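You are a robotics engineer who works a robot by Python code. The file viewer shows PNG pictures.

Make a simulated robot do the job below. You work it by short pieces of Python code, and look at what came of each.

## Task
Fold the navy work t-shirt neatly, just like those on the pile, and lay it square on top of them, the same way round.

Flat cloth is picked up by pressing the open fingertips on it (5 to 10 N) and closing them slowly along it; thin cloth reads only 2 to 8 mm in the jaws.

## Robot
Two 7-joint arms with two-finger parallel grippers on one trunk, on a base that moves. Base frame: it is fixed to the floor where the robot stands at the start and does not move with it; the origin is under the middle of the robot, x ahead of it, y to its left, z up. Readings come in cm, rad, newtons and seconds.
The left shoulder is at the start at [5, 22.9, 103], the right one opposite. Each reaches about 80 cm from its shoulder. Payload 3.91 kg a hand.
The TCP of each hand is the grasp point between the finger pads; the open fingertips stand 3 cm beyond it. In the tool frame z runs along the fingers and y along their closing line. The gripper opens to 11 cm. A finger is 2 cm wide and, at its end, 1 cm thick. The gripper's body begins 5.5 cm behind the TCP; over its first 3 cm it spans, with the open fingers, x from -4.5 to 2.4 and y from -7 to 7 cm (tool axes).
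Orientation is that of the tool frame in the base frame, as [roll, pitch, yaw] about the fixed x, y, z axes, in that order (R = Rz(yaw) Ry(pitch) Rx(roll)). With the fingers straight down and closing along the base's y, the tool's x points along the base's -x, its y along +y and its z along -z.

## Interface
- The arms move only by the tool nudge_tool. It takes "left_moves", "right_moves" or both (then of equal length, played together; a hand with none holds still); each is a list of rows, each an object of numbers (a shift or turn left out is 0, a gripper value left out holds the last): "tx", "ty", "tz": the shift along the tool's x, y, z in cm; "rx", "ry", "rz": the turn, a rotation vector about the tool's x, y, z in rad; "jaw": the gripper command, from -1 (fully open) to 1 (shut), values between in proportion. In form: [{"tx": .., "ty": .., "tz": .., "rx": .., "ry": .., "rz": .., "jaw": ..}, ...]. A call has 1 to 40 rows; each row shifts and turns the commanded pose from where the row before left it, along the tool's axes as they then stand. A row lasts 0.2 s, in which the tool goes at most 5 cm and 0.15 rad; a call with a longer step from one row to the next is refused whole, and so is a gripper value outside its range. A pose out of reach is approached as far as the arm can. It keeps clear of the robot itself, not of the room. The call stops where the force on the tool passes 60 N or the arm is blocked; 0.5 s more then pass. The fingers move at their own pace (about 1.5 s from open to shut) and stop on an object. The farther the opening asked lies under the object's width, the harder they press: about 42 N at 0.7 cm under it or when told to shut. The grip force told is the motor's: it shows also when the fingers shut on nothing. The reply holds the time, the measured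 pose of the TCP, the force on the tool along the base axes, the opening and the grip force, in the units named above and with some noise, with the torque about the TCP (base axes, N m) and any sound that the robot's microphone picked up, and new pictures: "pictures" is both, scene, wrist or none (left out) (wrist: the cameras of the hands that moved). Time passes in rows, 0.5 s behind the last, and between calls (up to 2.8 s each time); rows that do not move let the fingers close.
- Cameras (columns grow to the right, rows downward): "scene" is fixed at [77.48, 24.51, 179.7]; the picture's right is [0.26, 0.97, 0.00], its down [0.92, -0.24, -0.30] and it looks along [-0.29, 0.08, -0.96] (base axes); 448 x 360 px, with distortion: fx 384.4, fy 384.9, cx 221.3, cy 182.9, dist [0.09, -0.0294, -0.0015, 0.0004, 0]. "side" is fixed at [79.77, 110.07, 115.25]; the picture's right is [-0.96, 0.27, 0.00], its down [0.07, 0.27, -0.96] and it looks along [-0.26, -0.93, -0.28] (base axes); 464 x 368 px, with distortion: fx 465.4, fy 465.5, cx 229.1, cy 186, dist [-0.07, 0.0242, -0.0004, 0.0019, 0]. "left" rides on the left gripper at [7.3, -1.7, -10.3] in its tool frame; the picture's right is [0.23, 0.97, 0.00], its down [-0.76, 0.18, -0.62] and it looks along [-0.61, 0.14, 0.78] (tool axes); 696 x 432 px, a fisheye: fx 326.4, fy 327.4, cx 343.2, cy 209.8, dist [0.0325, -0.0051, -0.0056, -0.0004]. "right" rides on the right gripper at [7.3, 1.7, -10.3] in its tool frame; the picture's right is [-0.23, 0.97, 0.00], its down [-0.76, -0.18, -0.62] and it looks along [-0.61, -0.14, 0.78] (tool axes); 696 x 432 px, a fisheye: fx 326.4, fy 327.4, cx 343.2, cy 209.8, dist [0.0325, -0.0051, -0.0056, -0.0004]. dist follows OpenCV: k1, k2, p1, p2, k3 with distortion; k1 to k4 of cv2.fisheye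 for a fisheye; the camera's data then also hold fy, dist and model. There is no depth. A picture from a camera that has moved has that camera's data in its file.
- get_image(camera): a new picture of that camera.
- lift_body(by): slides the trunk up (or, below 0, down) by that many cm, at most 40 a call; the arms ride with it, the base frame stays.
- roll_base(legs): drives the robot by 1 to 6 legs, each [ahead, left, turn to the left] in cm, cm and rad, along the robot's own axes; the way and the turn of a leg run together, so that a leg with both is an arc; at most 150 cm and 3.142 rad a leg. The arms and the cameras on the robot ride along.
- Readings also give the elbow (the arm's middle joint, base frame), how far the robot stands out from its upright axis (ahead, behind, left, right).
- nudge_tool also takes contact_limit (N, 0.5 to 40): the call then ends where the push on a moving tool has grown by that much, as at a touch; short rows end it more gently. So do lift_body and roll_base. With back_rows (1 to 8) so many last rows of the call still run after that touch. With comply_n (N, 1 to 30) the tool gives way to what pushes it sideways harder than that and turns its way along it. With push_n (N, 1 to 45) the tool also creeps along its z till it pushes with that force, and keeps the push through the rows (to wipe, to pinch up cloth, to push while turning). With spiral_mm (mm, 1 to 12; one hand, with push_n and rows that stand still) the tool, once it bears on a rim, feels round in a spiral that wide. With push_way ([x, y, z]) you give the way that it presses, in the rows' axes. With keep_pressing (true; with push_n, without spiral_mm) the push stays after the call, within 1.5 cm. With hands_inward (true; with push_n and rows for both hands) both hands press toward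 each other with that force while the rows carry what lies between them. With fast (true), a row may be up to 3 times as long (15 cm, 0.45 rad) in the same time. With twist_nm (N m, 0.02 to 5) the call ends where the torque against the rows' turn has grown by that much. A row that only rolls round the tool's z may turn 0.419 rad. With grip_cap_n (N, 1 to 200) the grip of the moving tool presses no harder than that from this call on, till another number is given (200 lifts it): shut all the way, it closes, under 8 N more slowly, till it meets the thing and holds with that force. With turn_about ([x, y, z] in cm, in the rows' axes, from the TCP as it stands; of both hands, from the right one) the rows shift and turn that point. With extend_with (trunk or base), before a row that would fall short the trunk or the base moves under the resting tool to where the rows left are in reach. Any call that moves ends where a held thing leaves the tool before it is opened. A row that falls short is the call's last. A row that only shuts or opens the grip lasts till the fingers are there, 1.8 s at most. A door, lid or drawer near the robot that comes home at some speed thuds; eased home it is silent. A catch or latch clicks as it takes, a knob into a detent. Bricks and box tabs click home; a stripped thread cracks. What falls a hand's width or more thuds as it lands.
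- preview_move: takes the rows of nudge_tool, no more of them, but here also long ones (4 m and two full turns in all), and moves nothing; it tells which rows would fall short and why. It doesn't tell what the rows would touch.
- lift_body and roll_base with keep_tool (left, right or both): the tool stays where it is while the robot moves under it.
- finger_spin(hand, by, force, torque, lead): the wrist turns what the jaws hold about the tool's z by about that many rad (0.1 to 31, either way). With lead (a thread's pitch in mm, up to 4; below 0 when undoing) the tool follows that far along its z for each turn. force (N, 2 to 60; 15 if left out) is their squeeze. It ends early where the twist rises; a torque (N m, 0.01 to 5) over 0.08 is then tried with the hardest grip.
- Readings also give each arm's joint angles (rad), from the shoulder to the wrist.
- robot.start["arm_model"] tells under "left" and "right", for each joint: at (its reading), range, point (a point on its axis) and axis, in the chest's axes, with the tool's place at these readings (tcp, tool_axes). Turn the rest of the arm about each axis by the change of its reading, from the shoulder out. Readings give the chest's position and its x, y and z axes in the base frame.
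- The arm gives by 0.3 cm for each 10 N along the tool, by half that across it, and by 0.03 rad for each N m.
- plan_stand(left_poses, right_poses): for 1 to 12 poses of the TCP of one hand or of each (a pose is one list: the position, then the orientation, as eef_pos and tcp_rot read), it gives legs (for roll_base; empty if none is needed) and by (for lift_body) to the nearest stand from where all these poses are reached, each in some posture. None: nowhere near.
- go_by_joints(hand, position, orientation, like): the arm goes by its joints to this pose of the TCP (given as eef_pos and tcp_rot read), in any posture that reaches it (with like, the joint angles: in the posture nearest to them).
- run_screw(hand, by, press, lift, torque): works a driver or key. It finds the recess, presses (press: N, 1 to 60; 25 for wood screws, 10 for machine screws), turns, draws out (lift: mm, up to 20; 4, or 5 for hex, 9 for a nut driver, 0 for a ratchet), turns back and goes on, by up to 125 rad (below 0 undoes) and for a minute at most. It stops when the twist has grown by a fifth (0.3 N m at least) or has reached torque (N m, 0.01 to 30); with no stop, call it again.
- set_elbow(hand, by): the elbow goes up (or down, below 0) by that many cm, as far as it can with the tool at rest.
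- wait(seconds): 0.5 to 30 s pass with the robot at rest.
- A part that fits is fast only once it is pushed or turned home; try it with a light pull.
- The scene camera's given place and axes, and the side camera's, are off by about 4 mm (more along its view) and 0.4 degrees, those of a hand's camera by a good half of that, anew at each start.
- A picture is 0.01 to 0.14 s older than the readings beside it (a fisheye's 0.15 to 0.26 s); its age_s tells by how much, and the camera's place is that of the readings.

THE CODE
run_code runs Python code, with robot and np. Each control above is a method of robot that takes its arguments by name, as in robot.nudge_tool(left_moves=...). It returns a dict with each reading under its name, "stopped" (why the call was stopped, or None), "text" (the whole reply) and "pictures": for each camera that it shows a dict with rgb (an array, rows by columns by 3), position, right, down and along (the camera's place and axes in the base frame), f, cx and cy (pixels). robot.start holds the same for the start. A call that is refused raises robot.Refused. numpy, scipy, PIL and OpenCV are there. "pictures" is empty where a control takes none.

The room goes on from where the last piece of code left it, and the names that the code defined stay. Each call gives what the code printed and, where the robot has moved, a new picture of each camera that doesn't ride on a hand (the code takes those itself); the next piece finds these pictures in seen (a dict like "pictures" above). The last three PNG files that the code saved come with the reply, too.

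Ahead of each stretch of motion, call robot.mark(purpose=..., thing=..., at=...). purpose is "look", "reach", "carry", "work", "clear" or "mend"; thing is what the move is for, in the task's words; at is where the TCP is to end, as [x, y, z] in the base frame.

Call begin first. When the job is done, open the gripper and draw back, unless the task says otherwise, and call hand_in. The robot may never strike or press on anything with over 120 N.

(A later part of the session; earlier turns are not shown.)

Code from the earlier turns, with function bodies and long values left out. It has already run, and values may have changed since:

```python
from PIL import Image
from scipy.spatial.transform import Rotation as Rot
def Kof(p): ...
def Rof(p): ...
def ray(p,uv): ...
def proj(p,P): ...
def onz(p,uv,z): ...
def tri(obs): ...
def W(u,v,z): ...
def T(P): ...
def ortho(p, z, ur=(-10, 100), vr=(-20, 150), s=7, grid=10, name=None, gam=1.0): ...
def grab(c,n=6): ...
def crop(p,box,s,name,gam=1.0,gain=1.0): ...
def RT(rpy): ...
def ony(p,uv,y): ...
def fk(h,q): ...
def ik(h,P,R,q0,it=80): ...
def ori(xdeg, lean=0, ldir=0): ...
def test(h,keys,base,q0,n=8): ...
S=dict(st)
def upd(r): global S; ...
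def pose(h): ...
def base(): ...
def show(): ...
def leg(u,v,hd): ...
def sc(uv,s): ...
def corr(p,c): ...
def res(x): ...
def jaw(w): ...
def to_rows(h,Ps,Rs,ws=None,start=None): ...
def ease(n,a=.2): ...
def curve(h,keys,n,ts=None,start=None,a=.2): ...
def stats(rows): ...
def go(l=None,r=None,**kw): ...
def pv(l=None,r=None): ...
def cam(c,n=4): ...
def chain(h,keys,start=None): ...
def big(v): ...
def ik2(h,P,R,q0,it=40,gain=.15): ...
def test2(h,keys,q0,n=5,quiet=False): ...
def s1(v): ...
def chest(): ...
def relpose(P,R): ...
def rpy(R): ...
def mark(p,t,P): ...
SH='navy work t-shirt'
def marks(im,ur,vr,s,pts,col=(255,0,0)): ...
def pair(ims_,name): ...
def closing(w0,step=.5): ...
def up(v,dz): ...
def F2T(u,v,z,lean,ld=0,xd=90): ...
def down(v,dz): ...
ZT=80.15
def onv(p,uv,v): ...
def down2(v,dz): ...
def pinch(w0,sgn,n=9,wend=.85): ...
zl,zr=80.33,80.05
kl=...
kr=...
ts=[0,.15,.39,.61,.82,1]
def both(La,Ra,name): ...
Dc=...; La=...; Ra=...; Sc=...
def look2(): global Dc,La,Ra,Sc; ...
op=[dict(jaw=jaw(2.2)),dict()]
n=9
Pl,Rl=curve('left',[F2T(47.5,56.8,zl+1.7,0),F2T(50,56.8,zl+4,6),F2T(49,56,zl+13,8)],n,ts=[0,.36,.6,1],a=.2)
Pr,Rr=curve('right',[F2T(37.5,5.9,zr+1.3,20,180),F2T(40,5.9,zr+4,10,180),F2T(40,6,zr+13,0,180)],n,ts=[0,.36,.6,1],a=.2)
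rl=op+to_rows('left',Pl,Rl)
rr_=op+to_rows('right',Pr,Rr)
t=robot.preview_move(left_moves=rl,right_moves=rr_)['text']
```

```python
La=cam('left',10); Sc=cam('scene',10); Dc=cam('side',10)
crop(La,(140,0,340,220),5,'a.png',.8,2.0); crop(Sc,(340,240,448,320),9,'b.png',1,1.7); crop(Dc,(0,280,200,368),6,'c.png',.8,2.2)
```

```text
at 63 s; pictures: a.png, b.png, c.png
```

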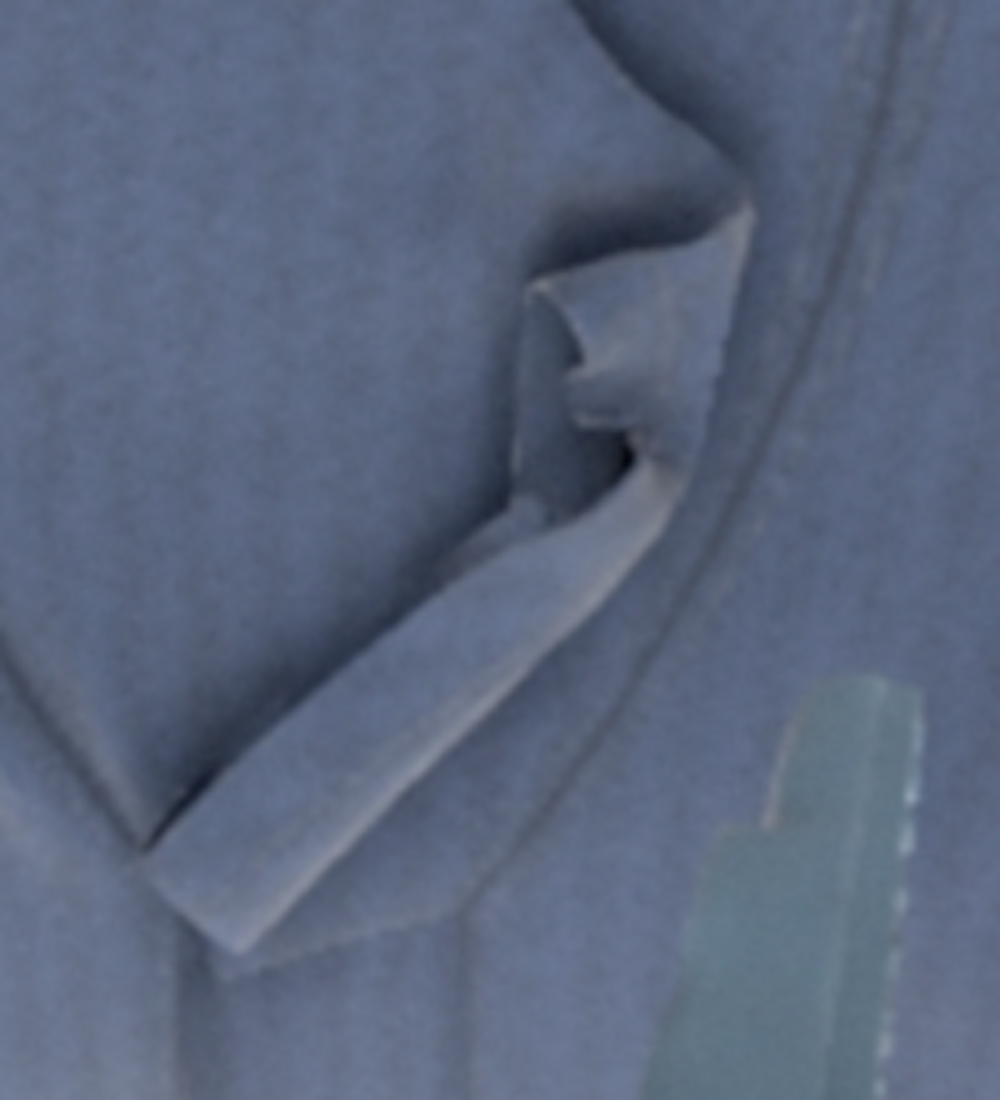

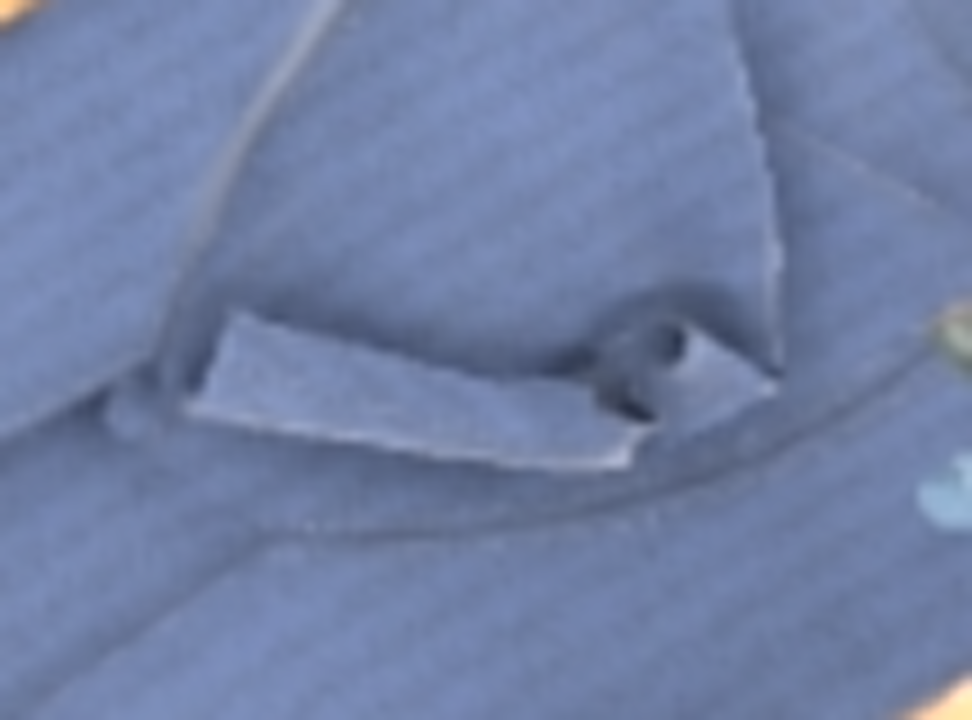

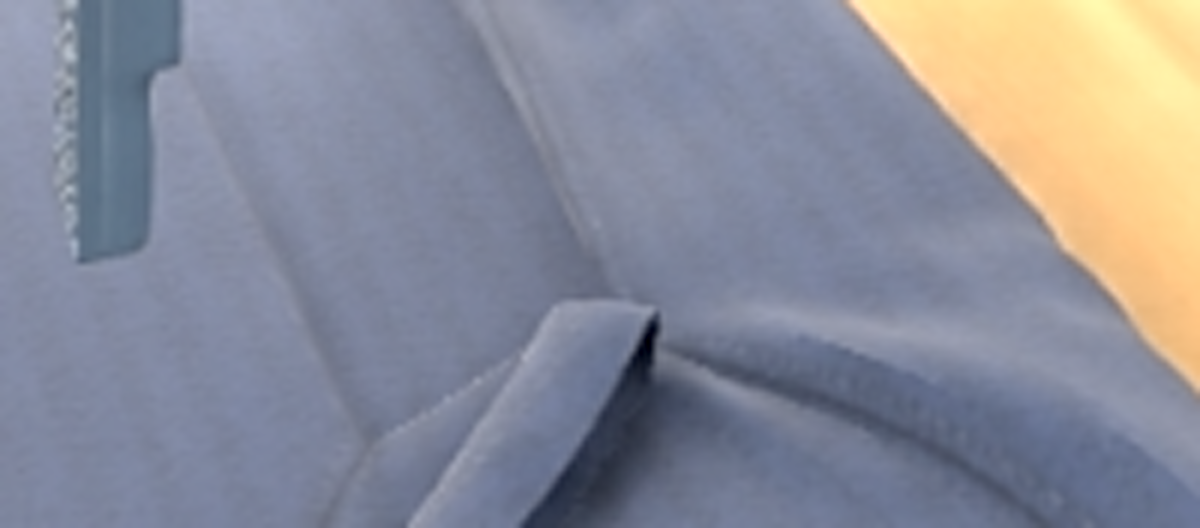

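```python
a=lambda uv:sc(uv,5)+(140,0); b=lambda uv:sc(uv,9)+(340,240); c=lambda uv:sc(uv,6)+(0,280)
for n_,o in dict(corner=[(La,a((143,857))),(Sc,b((238,311))),(Dc,c((657,311)))],
  foldend=[(La,a((240,953))),(Sc,b((186,408))),(Dc,c((555,305)))],
  tip=[(La,a((530,287))),(Sc,b((685,318)))],
  foldtop=[(La,a((750,205))),(Sc,b((778,386)))],
  pit1=[(La,a((462,912))),(Sc,b((258,541))),(Dc,c((368,445)))]).items():
    X,e=tri(o); print(n_,T(X).round(1),e)
print(T(La['position']).round(1))
```

```text
corner [37.  47.7 83.2] [array([-4.1,  1.5]), array([0.5, 0.8]), array([-0.6,  2.1])]
foldend [38.4 45.2 82.5] [array([-4. ,  1.7]), array([0.6, 0.8]), array([-0.6,  2.2])]
tip [43.2 57.8 82.5] [array([-1.4, -0.8]), array([0.1, 0.5])]
foldtop [46.1 59.2 81.5] [array([-2., -1.]), array([0.3, 0.7])]
pit1 [42.4 45.3 80.7] [array([-3.3,  1.7]), array([0.7, 0.8]), array([-0.3,  2. ])]
[ 46.   63.7 106. ]
at 63 s; pictures: none, as the robot has not moved
```

```python
n1=13
P1,R1_=curve('left',[F2T(36,56,88.5,12,0,25),F2T(34.6,55.3,83.6,14,0,3),F2T(35.6,55,81.95,15,0,0)],n1,ts=[0,.65,.9,1],a=.2)
n2=16
P2,R2_=curve('left',[F2T(43,53.8,81.85,15,0,0),F2T(50,52.6,81.8,17,0,0),F2T(51.5,52,84,19,0,0),F2T(51,51,91,20,0,0)],n2,ts=[0,.37,.72,.84,1],start=(P1[-1],R1_[-1]),a=.1)
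rl=to_rows('left',np.r_[P1,P2],np.r_[R1_,R2_],[7]*(n1+n2)); print(stats(rl))
t=robot.preview_move(left_moves=rl)['text']; print(t)
```

```text
(np.float64(3.23), np.float64(0.156))
every row is in reach
at 63 s; pictures: scene, side
```

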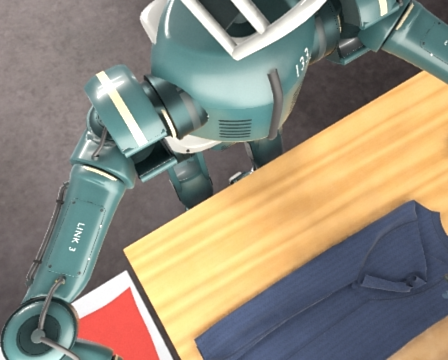

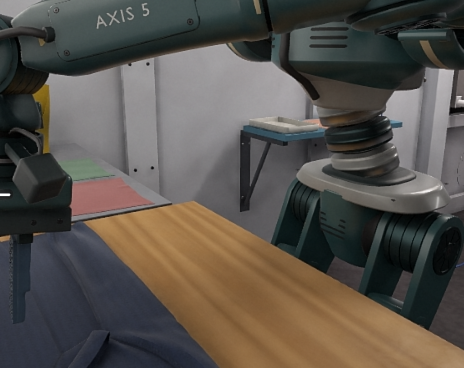

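```python
n1=15
P1,R1_=curve('left',[F2T(36,56,88.5,12,0,25),F2T(34.6,55.3,83.6,14,0,3),F2T(35.6,55,81.95,15,0,0)],n1,ts=[0,.65,.9,1],a=.2)
rl=to_rows('left',np.r_[P1,P2],np.r_[R1_,R2_],[7]*(n1+n2)); print(stats(rl))
mark('mend',SH,P2[-1]); go(rl)
La=cam('left',6); Sc=cam('scene',6); Dc=cam('side',6)
crop(La,(0,0,696,330),1.8,'a.png',.7,1.4); ortho(Sc,ZT+.6,ur=(15,65),vr=(-3,80),s=14,grid=5,gam=.8,name='b.png')
```

```text
(np.float64(3.23), np.float64(0.135))
t 69.6 stopped None base [-1.2215e+01  3.7874e+01  4.0000e-03] chest z 122.13
  left [50.   51.06 93.82] x [ 0.94 -0.    0.34] z [ 0.34 -0.01 -0.94] w 7.03 g 0.1 F [ 0.1 -0.7  1.3] elb [ 22.  70. 121.] q [ 1.56  0.37 -1.92  1.19  1.41 -1.   -2.22]
  right [40.01  6.01 95.93] x [-0.  1. -0.] z [-0.01 -0.   -1.  ] w 2.21 g 0.0 F [ 5.  -1.7 -0.4] elb [ 15.  -7. 123.] q [ 1.66  0.86 -1.94  1.44 -1.47  1.29 -1.02]
["left joints allow a turn about the tool's z of: [0.698, -5.236]"]
at 70 s; pictures: scene, side, a.png, b.png
```

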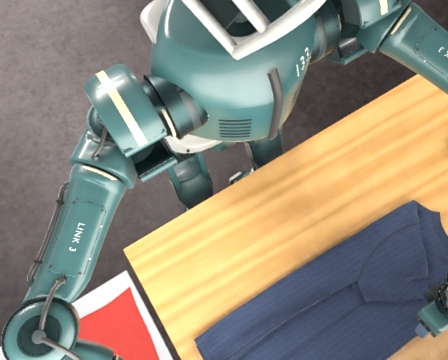

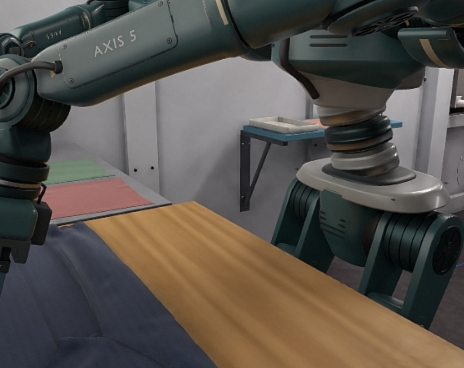

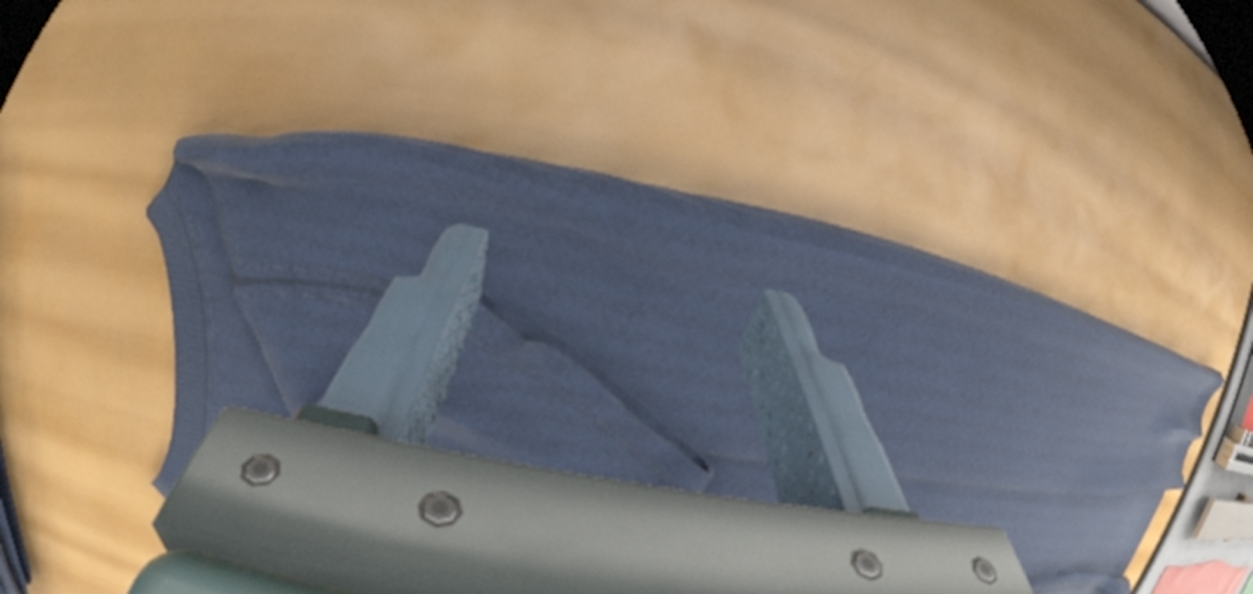

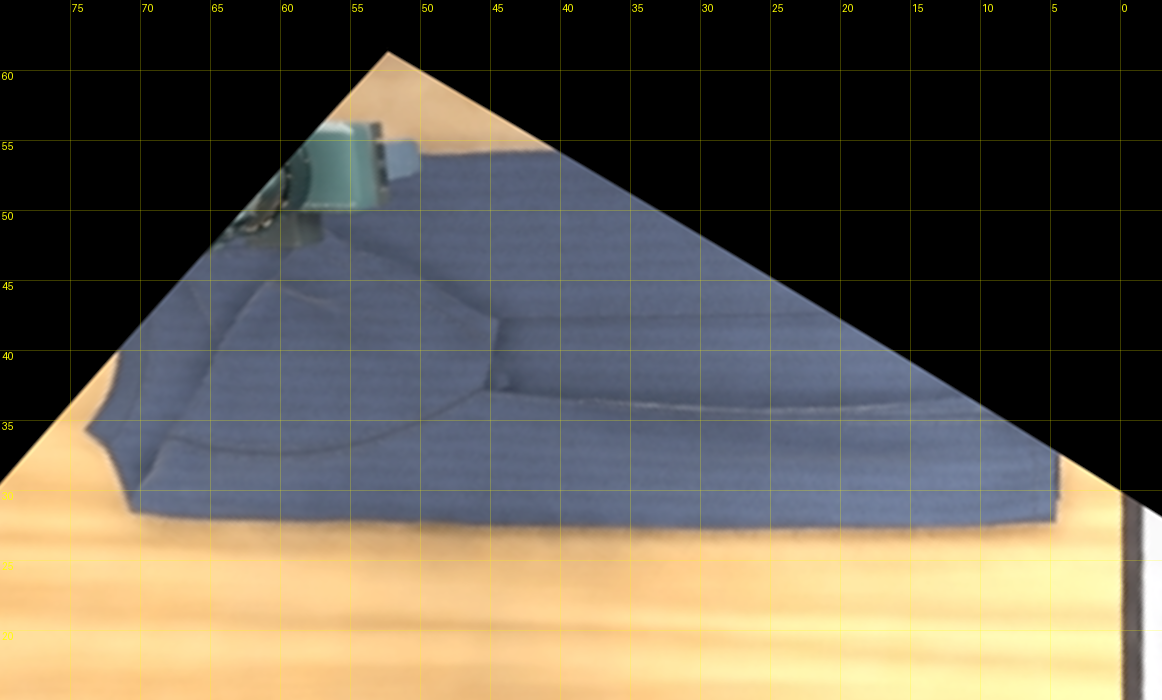

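```python
def ori2(xd,fw,side):
    # fingers lean forward (+u) by fw, and turn about the u axis toward +v by side
    return Rot.from_euler('x',side,degrees=True).as_matrix()@ori(xd,fw,0)
def K(u,v,z,R): return (np.array([u,v,z])-3*R[:,2],R)
B1=(-12.5,3,122,0); B2=(-12.5,56,122,0); B3=(-12.5,30,122,0); B4=(-24,102.5,122,0)
for h,u,v4 in (('left',50.7,112),('right',31,93)):
    ks=[(*K(u,7.7,80.6,ori2(0,20,0)),B1),(*K(u,16,95,ori2(0,20,0)),B1),(*K(u,22,102,ori2(0,20,0)),B1),(*K(u,50,104,ori2(0,20,0)),(-12.5,31,122,0)),
        (*K(u,50,104,ori2(0,20,0)),B2),(*K(u,68,83,ori2(0,20,-30)),B2),(*K(u,74,90,ori2(0,20,0)),B2),(*K(u,40,81,ori2(0,20,0)),B3),(*K(u,50,110,ori2(0,20,0)),B3),
        ((np.array([38,v4-72,124])),ori(90,10,0),B3),(*K(55,v4,122,ori(90,25,0)),(-12.5,102.5,122,0)),(*K(23,v4,87,ori(90,45,0)),(-24,102.5,122,0))]
    test2(h,ks,S[h+'_joint angles'])
```

```text
left [49.7  7.7 83.4] (-12.5, 3, 122, 0) err 0.0 [ 1.2   0.07 -1.6   0.81  1.05 -1.03 -2.25] elbow [ 21.  26. 111.]
left [49.7 16.  97.8] (-12.5, 3, 122, 0) err 0.0 [ 1.43  0.42 -1.54  1.24  1.19 -1.27 -2.27] elbow [ 21.  37. 118.]
left [ 49.7  22.  104.8] (-12.5, 3, 122, 0) err 0.0 [ 1.57  0.57 -1.55  1.31  1.32 -1.34 -2.37] elbow [ 20.  41. 122.]
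left [ 49.7  50.  106.8] (-12.5, 31, 122, 0) err 0.0 [ 1.62  0.56 -1.56  1.31  1.36 -1.36 -2.38] elbow [ 20.  69. 123.]
left [ 49.7  50.  106.8] (-12.5, 56, 122, 0) err 0.0 [ 1.62 -0.16 -1.56  0.73  1.33 -1.39 -2.23] elbow [ 23.  72. 123.]
left [49.7 69.4 85.4] (-12.5, 56, 122, 0) err 0.0 [ 1.06  0.49 -1.32  1.04  1.5  -0.79 -2.67] elbow [ 17.  92. 108.]
left [49.7 74.  92.8] (-12.5, 56, 122, 0) err 0.0 [ 1.34  0.51 -1.55  1.23  1.16 -1.16 -2.34] elbow [ 20.  92. 116.]
left [49.7 40.  83.8] (-12.5, 30, 122, 0) err 0.0 [ 1.19  0.23 -1.58  0.95  1.05 -1.04 -2.28] elbow [ 21.  58. 111.]
left [ 49.7  50.  112.8] (-12.5, 30, 122, 0) err 0.0 [ 1.7   0.57 -1.51  1.27  1.41 -1.47 -2.44] elbow [ 19.  68. 126.]
left [ 38  40 124] (-12.5, 30, 122, 0) err 0.0 [ 2.06  0.43 -1.62  1.43  1.84 -1.69 -0.57] elbow [ 18.  64. 136.]
left [ 53.7 112.  124.7] (-12.5, 102.5, 122, 0) err 0.0 [ 1.93  0.13 -1.57  0.73  1.53 -1.51 -0.96] elbow [ 22. 127. 133.]
left [ 20.9 112.   89.1] (-24, 102.5, 122, 0) err 0.0 [ 1.16  0.58 -1.81  2.04  0.23 -1.39  0.17] elbow [  5. 141. 111.]
right [30.   7.7 83.4] (-12.5, 3, 122, 0) err 0.0 [ 1.25  0.08 -1.89  1.55 -2.27  1.26  1.7 ] elbow [ 22. -20. 112.]
right [30.  16.  97.8] (-12.5, 3, 122, 0) err 0.0 [ 1.57 -0.14 -1.77  1.48 -1.91  1.4   1.68] elbow [ 23. -14. 121.]
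right [ 30.   22.  104.8] (-12.5, 3, 122, 0) err 0.0 [ 1.73 -0.34 -1.71  1.23 -1.72  1.44  1.59] elbow [ 21.  -8. 126.]
right [ 30.   50.  106.8] (-12.5, 31, 122, 0) err 0.0 [ 1.79 -0.34 -1.71  1.23 -1.66  1.44  1.58] elbow [ 20.  20. 128.]
right [ 30.   50.  106.8] (-12.5, 56, 122, 0) err 0.0 [ 1.87  0.48 -1.8   2.04 -1.72  1.37  1.58] elbow [ 20.  21. 130.]
right [30.  69.4 85.4] (-12.5, 56, 122, 0) err 4.7 [ 0.89 -0.4  -1.43  0.9  -2.8   1.89  1.18] elbow [ 14.  47. 105.]
right [30.  74.  92.8] (-12.5, 56, 122, 0) err 2.6 [ 1.37 -0.31 -1.74  1.2  -2.07  1.41  1.6 ] elbow [ 21.  45. 116.]
right [30.  40.  83.8] (-12.5, 30, 122, 0) err 0.0 [ 1.25 -0.09 -1.89  1.38 -2.21  1.26  1.68] elbow [ 21.  12. 112.]
right [ 30.   50.  112.8] (-12.5, 30, 122, 0) err 0.0 [ 1.9  -0.37 -1.63  1.13 -1.57  1.51  1.51] elbow [ 19.  20. 131.]
right [ 38  21 124] (-12.5, 30, 122, 0) err 0.0 [ 2.11  0.4  -1.69  1.41 -1.25  1.65 -0.57] elbow [ 18.  -3. 137.]
right [ 53.7  93.  124.7] (-12.5, 102.5, 122, 0) err 0.0 [ 1.97  0.13 -1.69  0.73 -1.5   1.46 -0.96] elbow [ 21.  78. 134.]
right [20.9 93.  89.1] (-24, 102.5, 122, 0) err 0.0 [ 1.38  0.51 -2.06  2.04 -2.83  1.34  0.37] elbow [  8.  66. 116.]
at 70 s; pictures: none, as the robot has not moved
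```

```python
RH=ori(0,22,0); UL,UR=51.2,31.0
n=14
Pr,Rr=curve('right',[K(UR,8.1,88,RH)],n,a=.2)
rr_=to_rows('right',Pr,Rr,[5]*n); print(stats(rr_))
t=robot.preview_move(right_moves=rr_)['text']; print(t)
if 'every row' in t:
    mark('reach',SH,Pr[-1]); go(None,rr_)
    mark('reach',SH,[50,18,94])
    r=upd(robot.roll_base(legs=[leg(-12.6,5,0)],keep_tool='right')); show()
    La,Ra=cam('left'),cam('right')
    pair([ortho(La,ZT+.4,ur=(20,62),vr=(-3,28),s=16,grid=5,gam=.7),ortho(Ra,ZT+.4,ur=(20,62),vr=(-3,28),s=16,grid=5,gam=.7)],'a.png'); both(La,Ra,'b.png')
```

```text
(np.float64(0.96), np.float64(0.134))
every row is in reach
t 72.9 stopped None base [-1.2215e+01  3.7874e+01  4.0000e-03] chest z 121.92
  left [50.02 51.05 93.82] x [ 0.94 -0.    0.34] z [ 0.34 -0.01 -0.94] w 7.03 g 0.0 F [ 0.6 -0.8  1.1] elb [ 22.  70. 121.] q [ 1.57  0.37 -1.92  1.19  1.41 -1.01 -2.22]
  right [29.89  8.07 90.82] x [0.93 0.   0.38] z [ 0.38 -0.   -0.93] w 5.01 g 0.0 F [ 6.5 -2.5 -0.4] elb [  6. -14. 120.] q [ 1.5   1.22 -1.98  2.12 -2.23  0.99  1.14]
["right joints allow a turn about the tool's z of: [1.92, -4.363]"]
t 80.2 stopped None base [-1.236e+01  3.845e+00  8.000e-03] chest z 122.09
  left [49.77 17.6  93.83] x [0.94 0.   0.34] z [ 0.34 -0.01 -0.94] w 7.03 g 0.2 F [ 0.6 -0.7  0.8] elb [ 22.  37. 121.] q [ 1.56  0.37 -1.92  1.19  1.41 -1.01 -2.22]
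  right [30.01  7.64 90.84] x [0.93 0.   0.38] z [ 0.38  0.   -0.93] w 5.01 g 0.1 F [ 6.4 -2.6 -0.6] elb [ 23. -22. 116.] q [ 1.38  0.16 -1.82  1.74 -2.2   1.38  1.72]
at 80 s; pictures: scene, side, a.png, b.png
```

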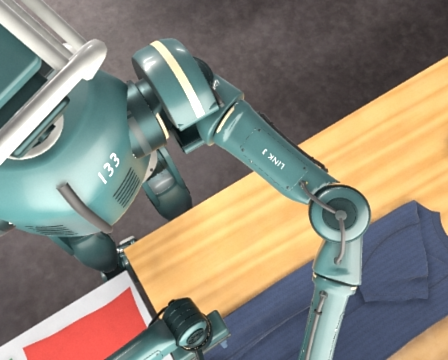

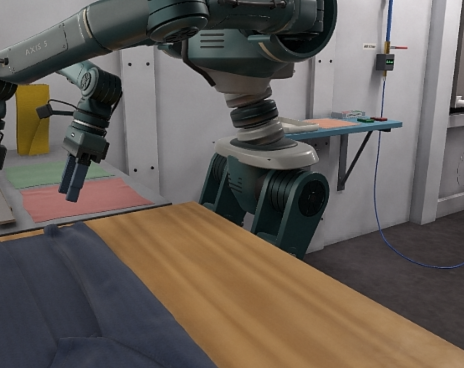

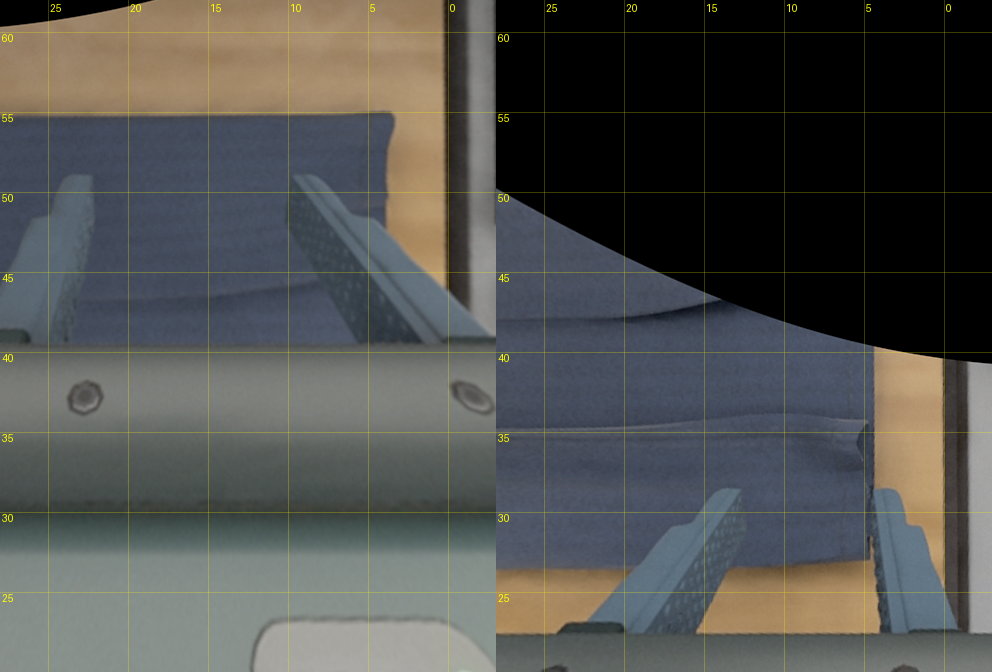

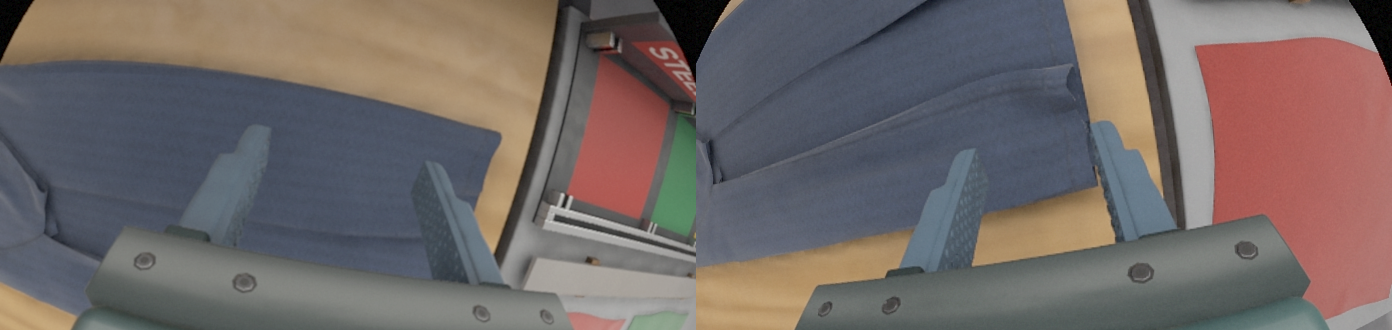

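```python
UL,UR=51.3,30.7
n=8
Pl,Rl=curve('left',[K(UL,8.6,86,RH),K(UL,7.9,81.7,RH)],n,a=.35); Pr,Rr=curve('right',[K(UR,8.4,81.3,RH)],n,a=.35)
rl=to_rows('left',Pl,Rl,[5]*n); rr_=to_rows('right',Pr,Rr); print(stats(rl),stats(rr_))
t=robot.preview_move(left_moves=rl,right_moves=rr_)['text']; print(t)
PW=(RH.T@[0,0,-1]).round(3).tolist(); print(PW)
if 'every row' in t:
    mark('reach',SH,Pl[-1]); go(rl,rr_)
    rows=[dict()]*7
    go(rows,rows,push_n=8,push_way=PW)
    La,Ra=cam('left'),cam('right'); both(La,Ra,'b.png')
```

```text
(np.float64(2.78), np.float64(0.009)) (np.float64(1.13), np.float64(0.001))
every row is in reach
[-0.375, 0.0, 0.927]
t 82.3 stopped None base [-1.235e+01  3.842e+00  8.000e-03] chest z 122.0
  left [50.09  7.86 84.47] x [0.93 0.   0.37] z [ 0.37 -0.   -0.93] w 5.04 g 0.1 F [ 0.9 -0.6  0.9] elb [ 23.  26. 114.] q [ 1.35  0.02 -1.95  0.81  1.33 -0.9  -2.16]
  right [29.56  8.41 84.09] x [ 0.93 -0.    0.38] z [ 0.38  0.   -0.93] w 5.01 g 0.0 F [ 6.5 -2.7 -0.2] elb [ 22. -20. 112.] q [ 1.25  0.1  -1.89  1.61 -2.32  1.3   1.75]
["left joints allow a turn about the tool's z of: [0.873, -5.411]", "right joints allow a turn about the tool's z of: [1.745, -5.061]"]
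t 84.0 stopped None base [-1.235e+01  3.842e+00  8.000e-03] chest z 122.01
  left [50.16  7.89 83.71] x [0.93 0.   0.37] z [ 0.37 -0.   -0.93] w 5.01 g 0.1 F [-0.2  0.1  7.6] elb [ 22.  26. 114.] q [ 1.33  0.01 -1.95  0.77  1.32 -0.88 -2.17]
  right [29.52  8.44 83.36] x [ 0.92 -0.    0.38] z [ 0.38 -0.   -0.92] w 5.01 g 0.7 F [ 7.1 -3.8  7.7] elb [ 22. -20. 111.] q [ 1.24  0.1  -1.9   1.6  -2.34  1.29  1.75]
['left_mean force: [0.63, -0.44, 3.14]', 'right_mean force: [6.95, -1.48, 5.26]', "left joints allow a turn about the tool's z of: [0.698, -5.411]", "right joints allow a turn about the tool's z of: [1.745, -5.061]"]
at 84 s; pictures: scene, side, b.png
```

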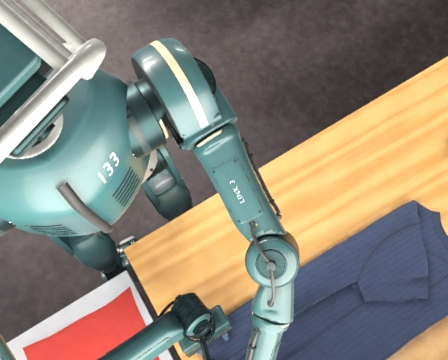

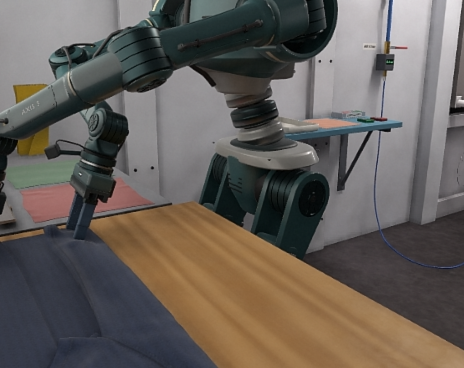

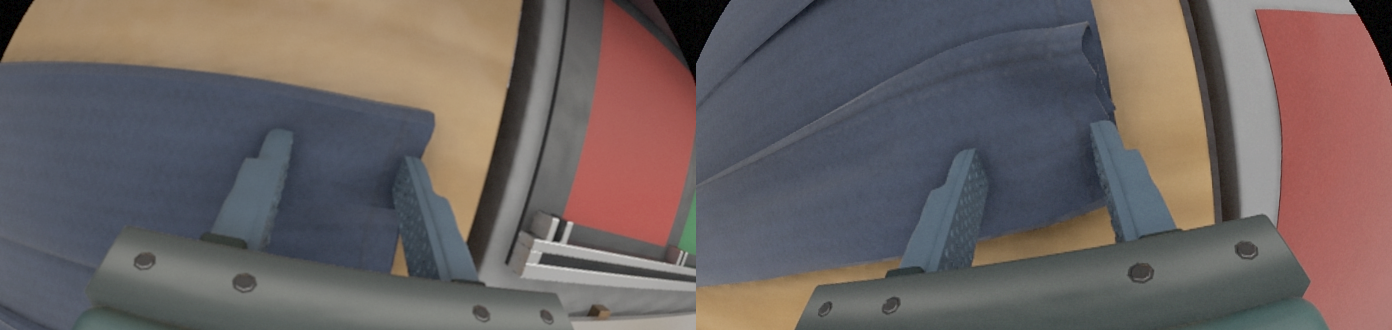

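```python
mark('work',SH,pose('left')[0]+[0,1.9,0])
rows=pinch(5,-1,n=11,wend=1.15)
go(rows,rows,push_n=8,push_way=PW)
La,Ra=cam('left'),cam('right')
crop(La,(150,20,600,300),2.5,'a.png',0.7,1.4); crop(Ra,(150,20,600,300),2.5,'b.png',0.7,1.4)
```

```text
t 91.7 stopped None base [-1.235e+01  3.842e+00  8.000e-03] chest z 122.0
  left [50.17  9.66 83.7 ] x [0.93 0.   0.38] z [ 0.38 -0.   -0.93] w 0.62 g 21.4 F [-0.2 -2.7  7.1] elb [ 22.  28. 114.] q [ 1.33  0.07 -1.94  0.83  1.31 -0.87 -2.17]
  right [29.57 10.3  83.36] x [0.92 0.   0.38] z [ 0.38  0.   -0.92] w 0.56 g 42.0 F [ 7.  -4.7  8.6] elb [ 22. -18. 111.] q [ 1.23  0.04 -1.89  1.54 -2.33  1.29  1.74]
['left_mean force: [0.08, -2.69, 8.36]', 'right_mean force: [8.35, -2.4, 7.7]', "left joints allow a turn about the tool's z of: [0.873, -5.411]", "right joints allow a turn about the tool's z of: [1.745, -5.061]"]
at 92 s; pictures: scene, side, a.png, b.png
```

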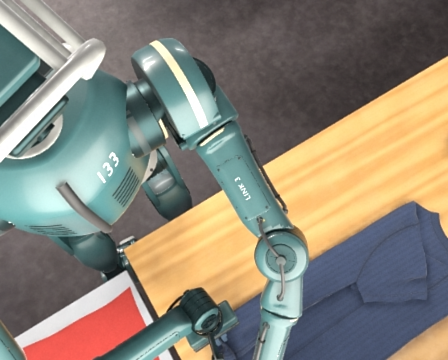

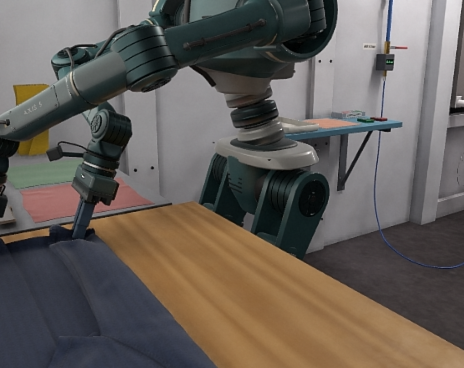

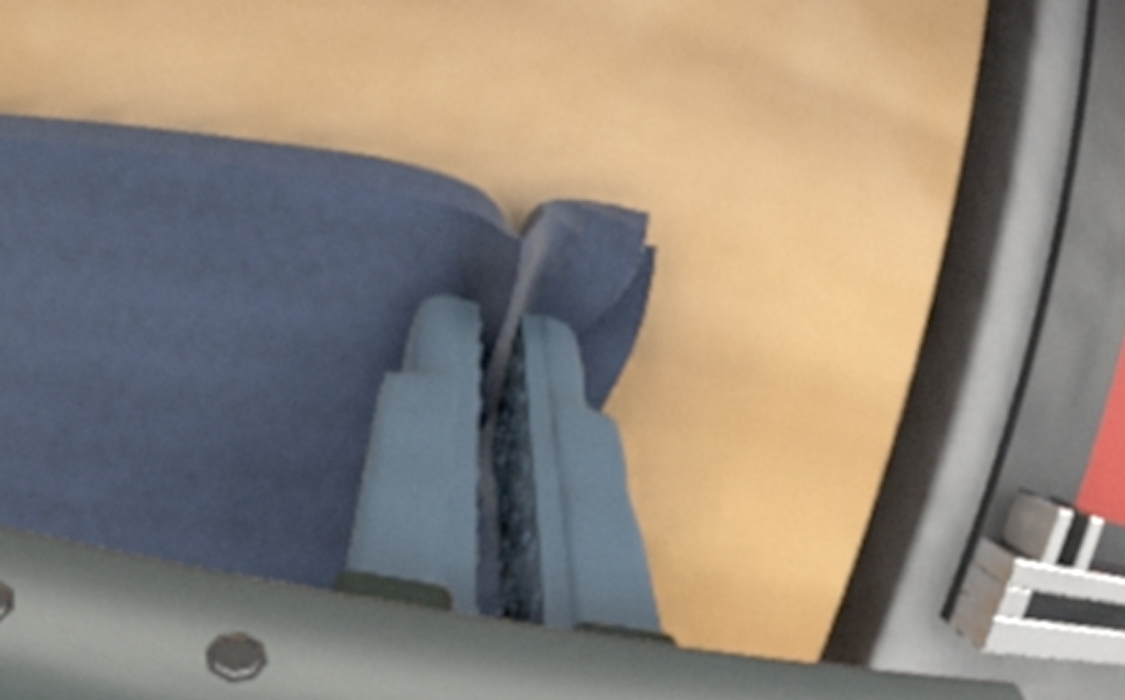

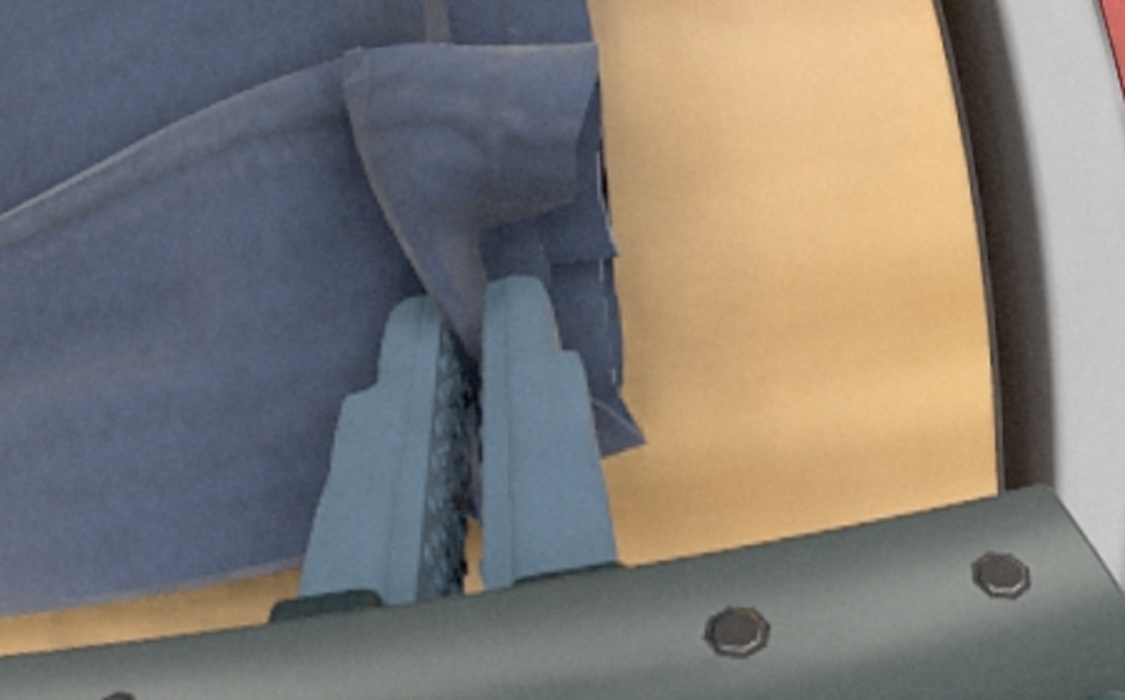

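```python
n=11
Pl,Rl=curve('left',[K(UL,12.5,86.5,RH),K(UL,17.5,94,RH),K(UL,22,98.4,RH)],n,a=.3); Pr,Rr=curve('right',[K(UR,13,86.1,RH),K(UR,17.9,93.6,RH),K(UR,22.3,98,RH)],n,a=.3)
rl=to_rows('left',Pl,Rl); rr_=to_rows('right',Pr,Rr); print(stats(rl),stats(rr_))
t=robot.preview_move(left_moves=rl,right_moves=rr_)['text']; print(t)
if 'every row' in t:
    mark('work',SH,Pl[-1]); go(rl,rr_)
    La,Ra=cam('left'),cam('right'); both(La,Ra,'b.png'); crop(cam('side'),(0,60,300,368),3,'c.png',.7,1.4)
```

```text
(np.float64(2.52), np.float64(0.002)) (np.float64(2.49), np.float64(0.003))
every row is in reach
t 94.3 stopped None base [-1.235e+01  3.842e+00  8.000e-03] chest z 122.04
  left [ 50.19  22.16 100.84] x [0.93 0.   0.37] z [ 0.37 -0.   -0.93] w 0.62 g 21.3 F [ 0.4 -0.5  0.9] elb [ 20.  41. 124.] q [ 1.66  0.52 -1.85  1.3   1.43 -1.1  -2.29]
  right [ 29.72  22.41 100.34] x [0.93 0.   0.37] z [ 0.37 -0.   -0.93] w 0.56 g 41.7 F [ 7.  -2.6 -1. ] elb [ 22.  -8. 119.] q [ 1.47 -0.3  -1.6   1.29 -2.04  1.56  1.6 ]
["left joints allow a turn about the tool's z of: [0.698, -5.411]", "right joints allow a turn about the tool's z of: [1.571, -4.538]"]
at 95 s; pictures: scene, side, b.png, c.png
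```

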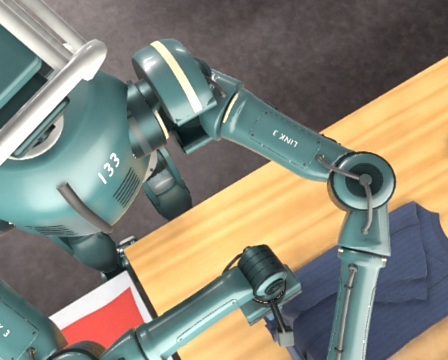

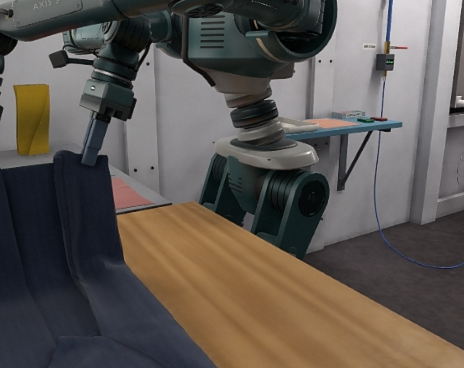

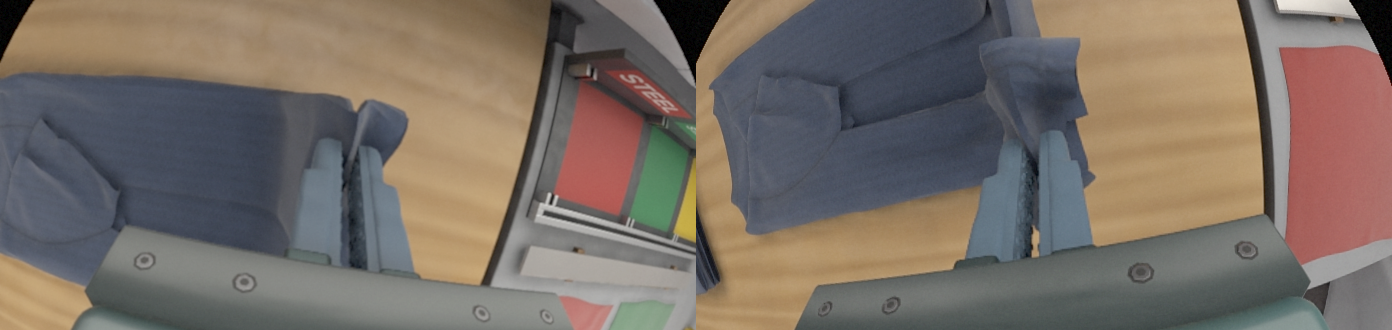

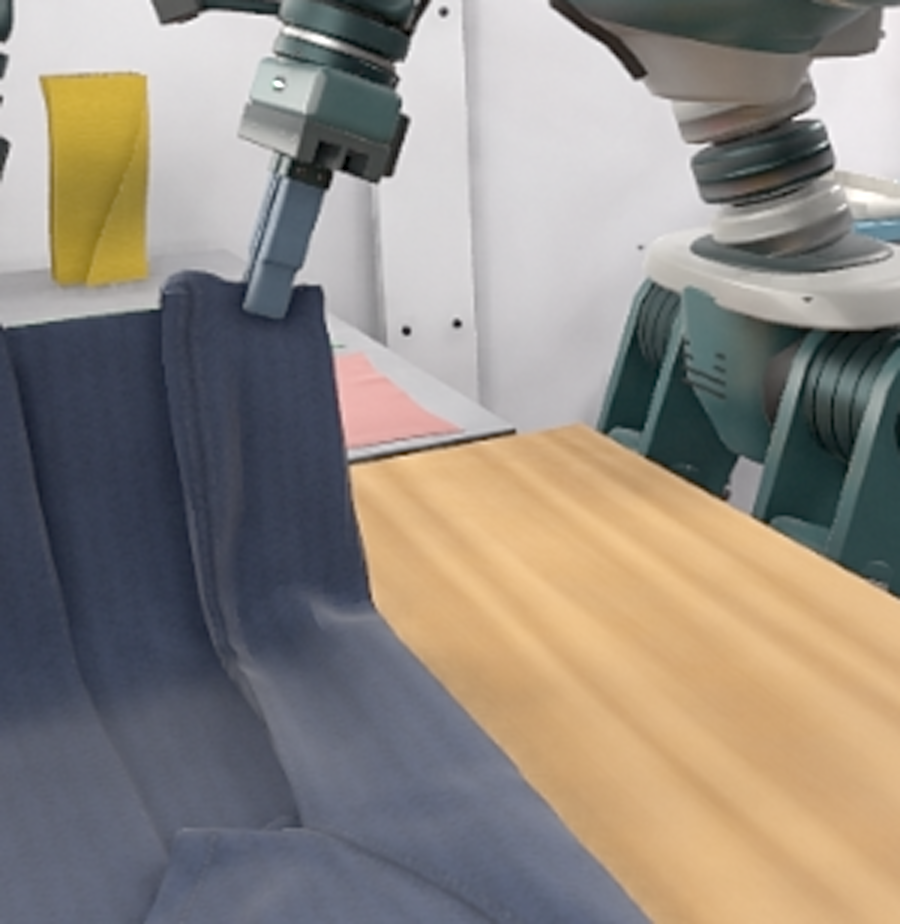

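```python
mark('work',SH,pose('left')[0])
r=upd(robot.roll_base(legs=[leg(-12.4,28.5,0)],keep_tool='both')); show()
n=16
def arc(u,dv,dz): return [K(u,28+dv,103.5+dz,RH),K(u,36+dv,106.3+dz,RH),K(u,42+dv,103.8+dz,RH),K(u,46.5+dv,100+dz,RH)]
Pl,Rl=curve('left',arc(UL,0,0),n,a=.25); Pr,Rr=curve('right',arc(UR,.4,-.4),n,a=.25)
rl=to_rows('left',Pl,Rl); rr_=to_rows('right',Pr,Rr); print(stats(rl),stats(rr_))
t=robot.preview_move(left_moves=rl,right_moves=rr_)['text']; print(t)
if 'every row' in t:
    mark('work',SH,Pl[-1]); go(rl,rr_)
    La,Ra=cam('left',8),cam('right',8); both(La,Ra,'b.png'); crop(cam('side'),(0,60,300,368),3,'c.png',.7,1.4)
    pair([ortho(La,ZT+.4,ur=(15,62),vr=(25,95),s=9,grid=5,gam=.7),ortho(Ra,ZT+.4,ur=(15,62),vr=(25,95),s=9,grid=5,gam=.7)],'a.png')
```

```text
t 100.3 stopped None base [-1.2345e+01  2.8834e+01  2.0000e-03] chest z 122.13
  left [ 50.2   22.34 100.83] x [0.93 0.   0.37] z [ 0.37  0.   -0.93] w 0.62 g 21.7 F [ 0.2 -0.8  0.4] elb [ 23.  44. 122.] q [ 1.58 -0.2  -1.78  0.7   1.43 -1.21 -2.18]
  right [ 29.73  22.68 100.3 ] x [ 0.93 -0.    0.36] z [ 0.36 -0.   -0.93] w 0.56 g 42.3 F [ 6.9 -2.2 -1.1] elb [ 20.  -7. 120.] q [ 1.48  0.51 -1.62  2.06 -2.06  1.53  1.58]
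(np.float64(2.29), np.float64(0.002)) (np.float64(2.29), np.float64(0.003))
every row is in reach
t 104.0 stopped None base [-1.2348e+01  2.8824e+01  2.0000e-03] chest z 122.1
  left [ 50.18  46.48 102.79] x [ 0.93 -0.    0.37] z [ 0.37  0.01 -0.93] w 0.62 g 21.7 F [ 0.1 -0.8  0.9] elb [ 20.  66. 124.] q [ 1.67  0.52 -1.79  1.31  1.41 -1.16 -2.29]
  right [ 29.58  46.91 102.41] x [ 0.93 -0.    0.38] z [ 0.38 -0.   -0.93] w 0.56 g 42.9 F [ 6.8 -2.8 -0.8] elb [ 22.  17. 121.] q [ 1.53 -0.29 -1.6   1.32 -1.99  1.56  1.62]
["left joints allow a turn about the tool's z of: [0.698, -5.411]", "right joints allow a turn about the tool's z of: [1.571, -4.538]"]
at 104 s; pictures: scene, side, b.png, c.png, a.png
```

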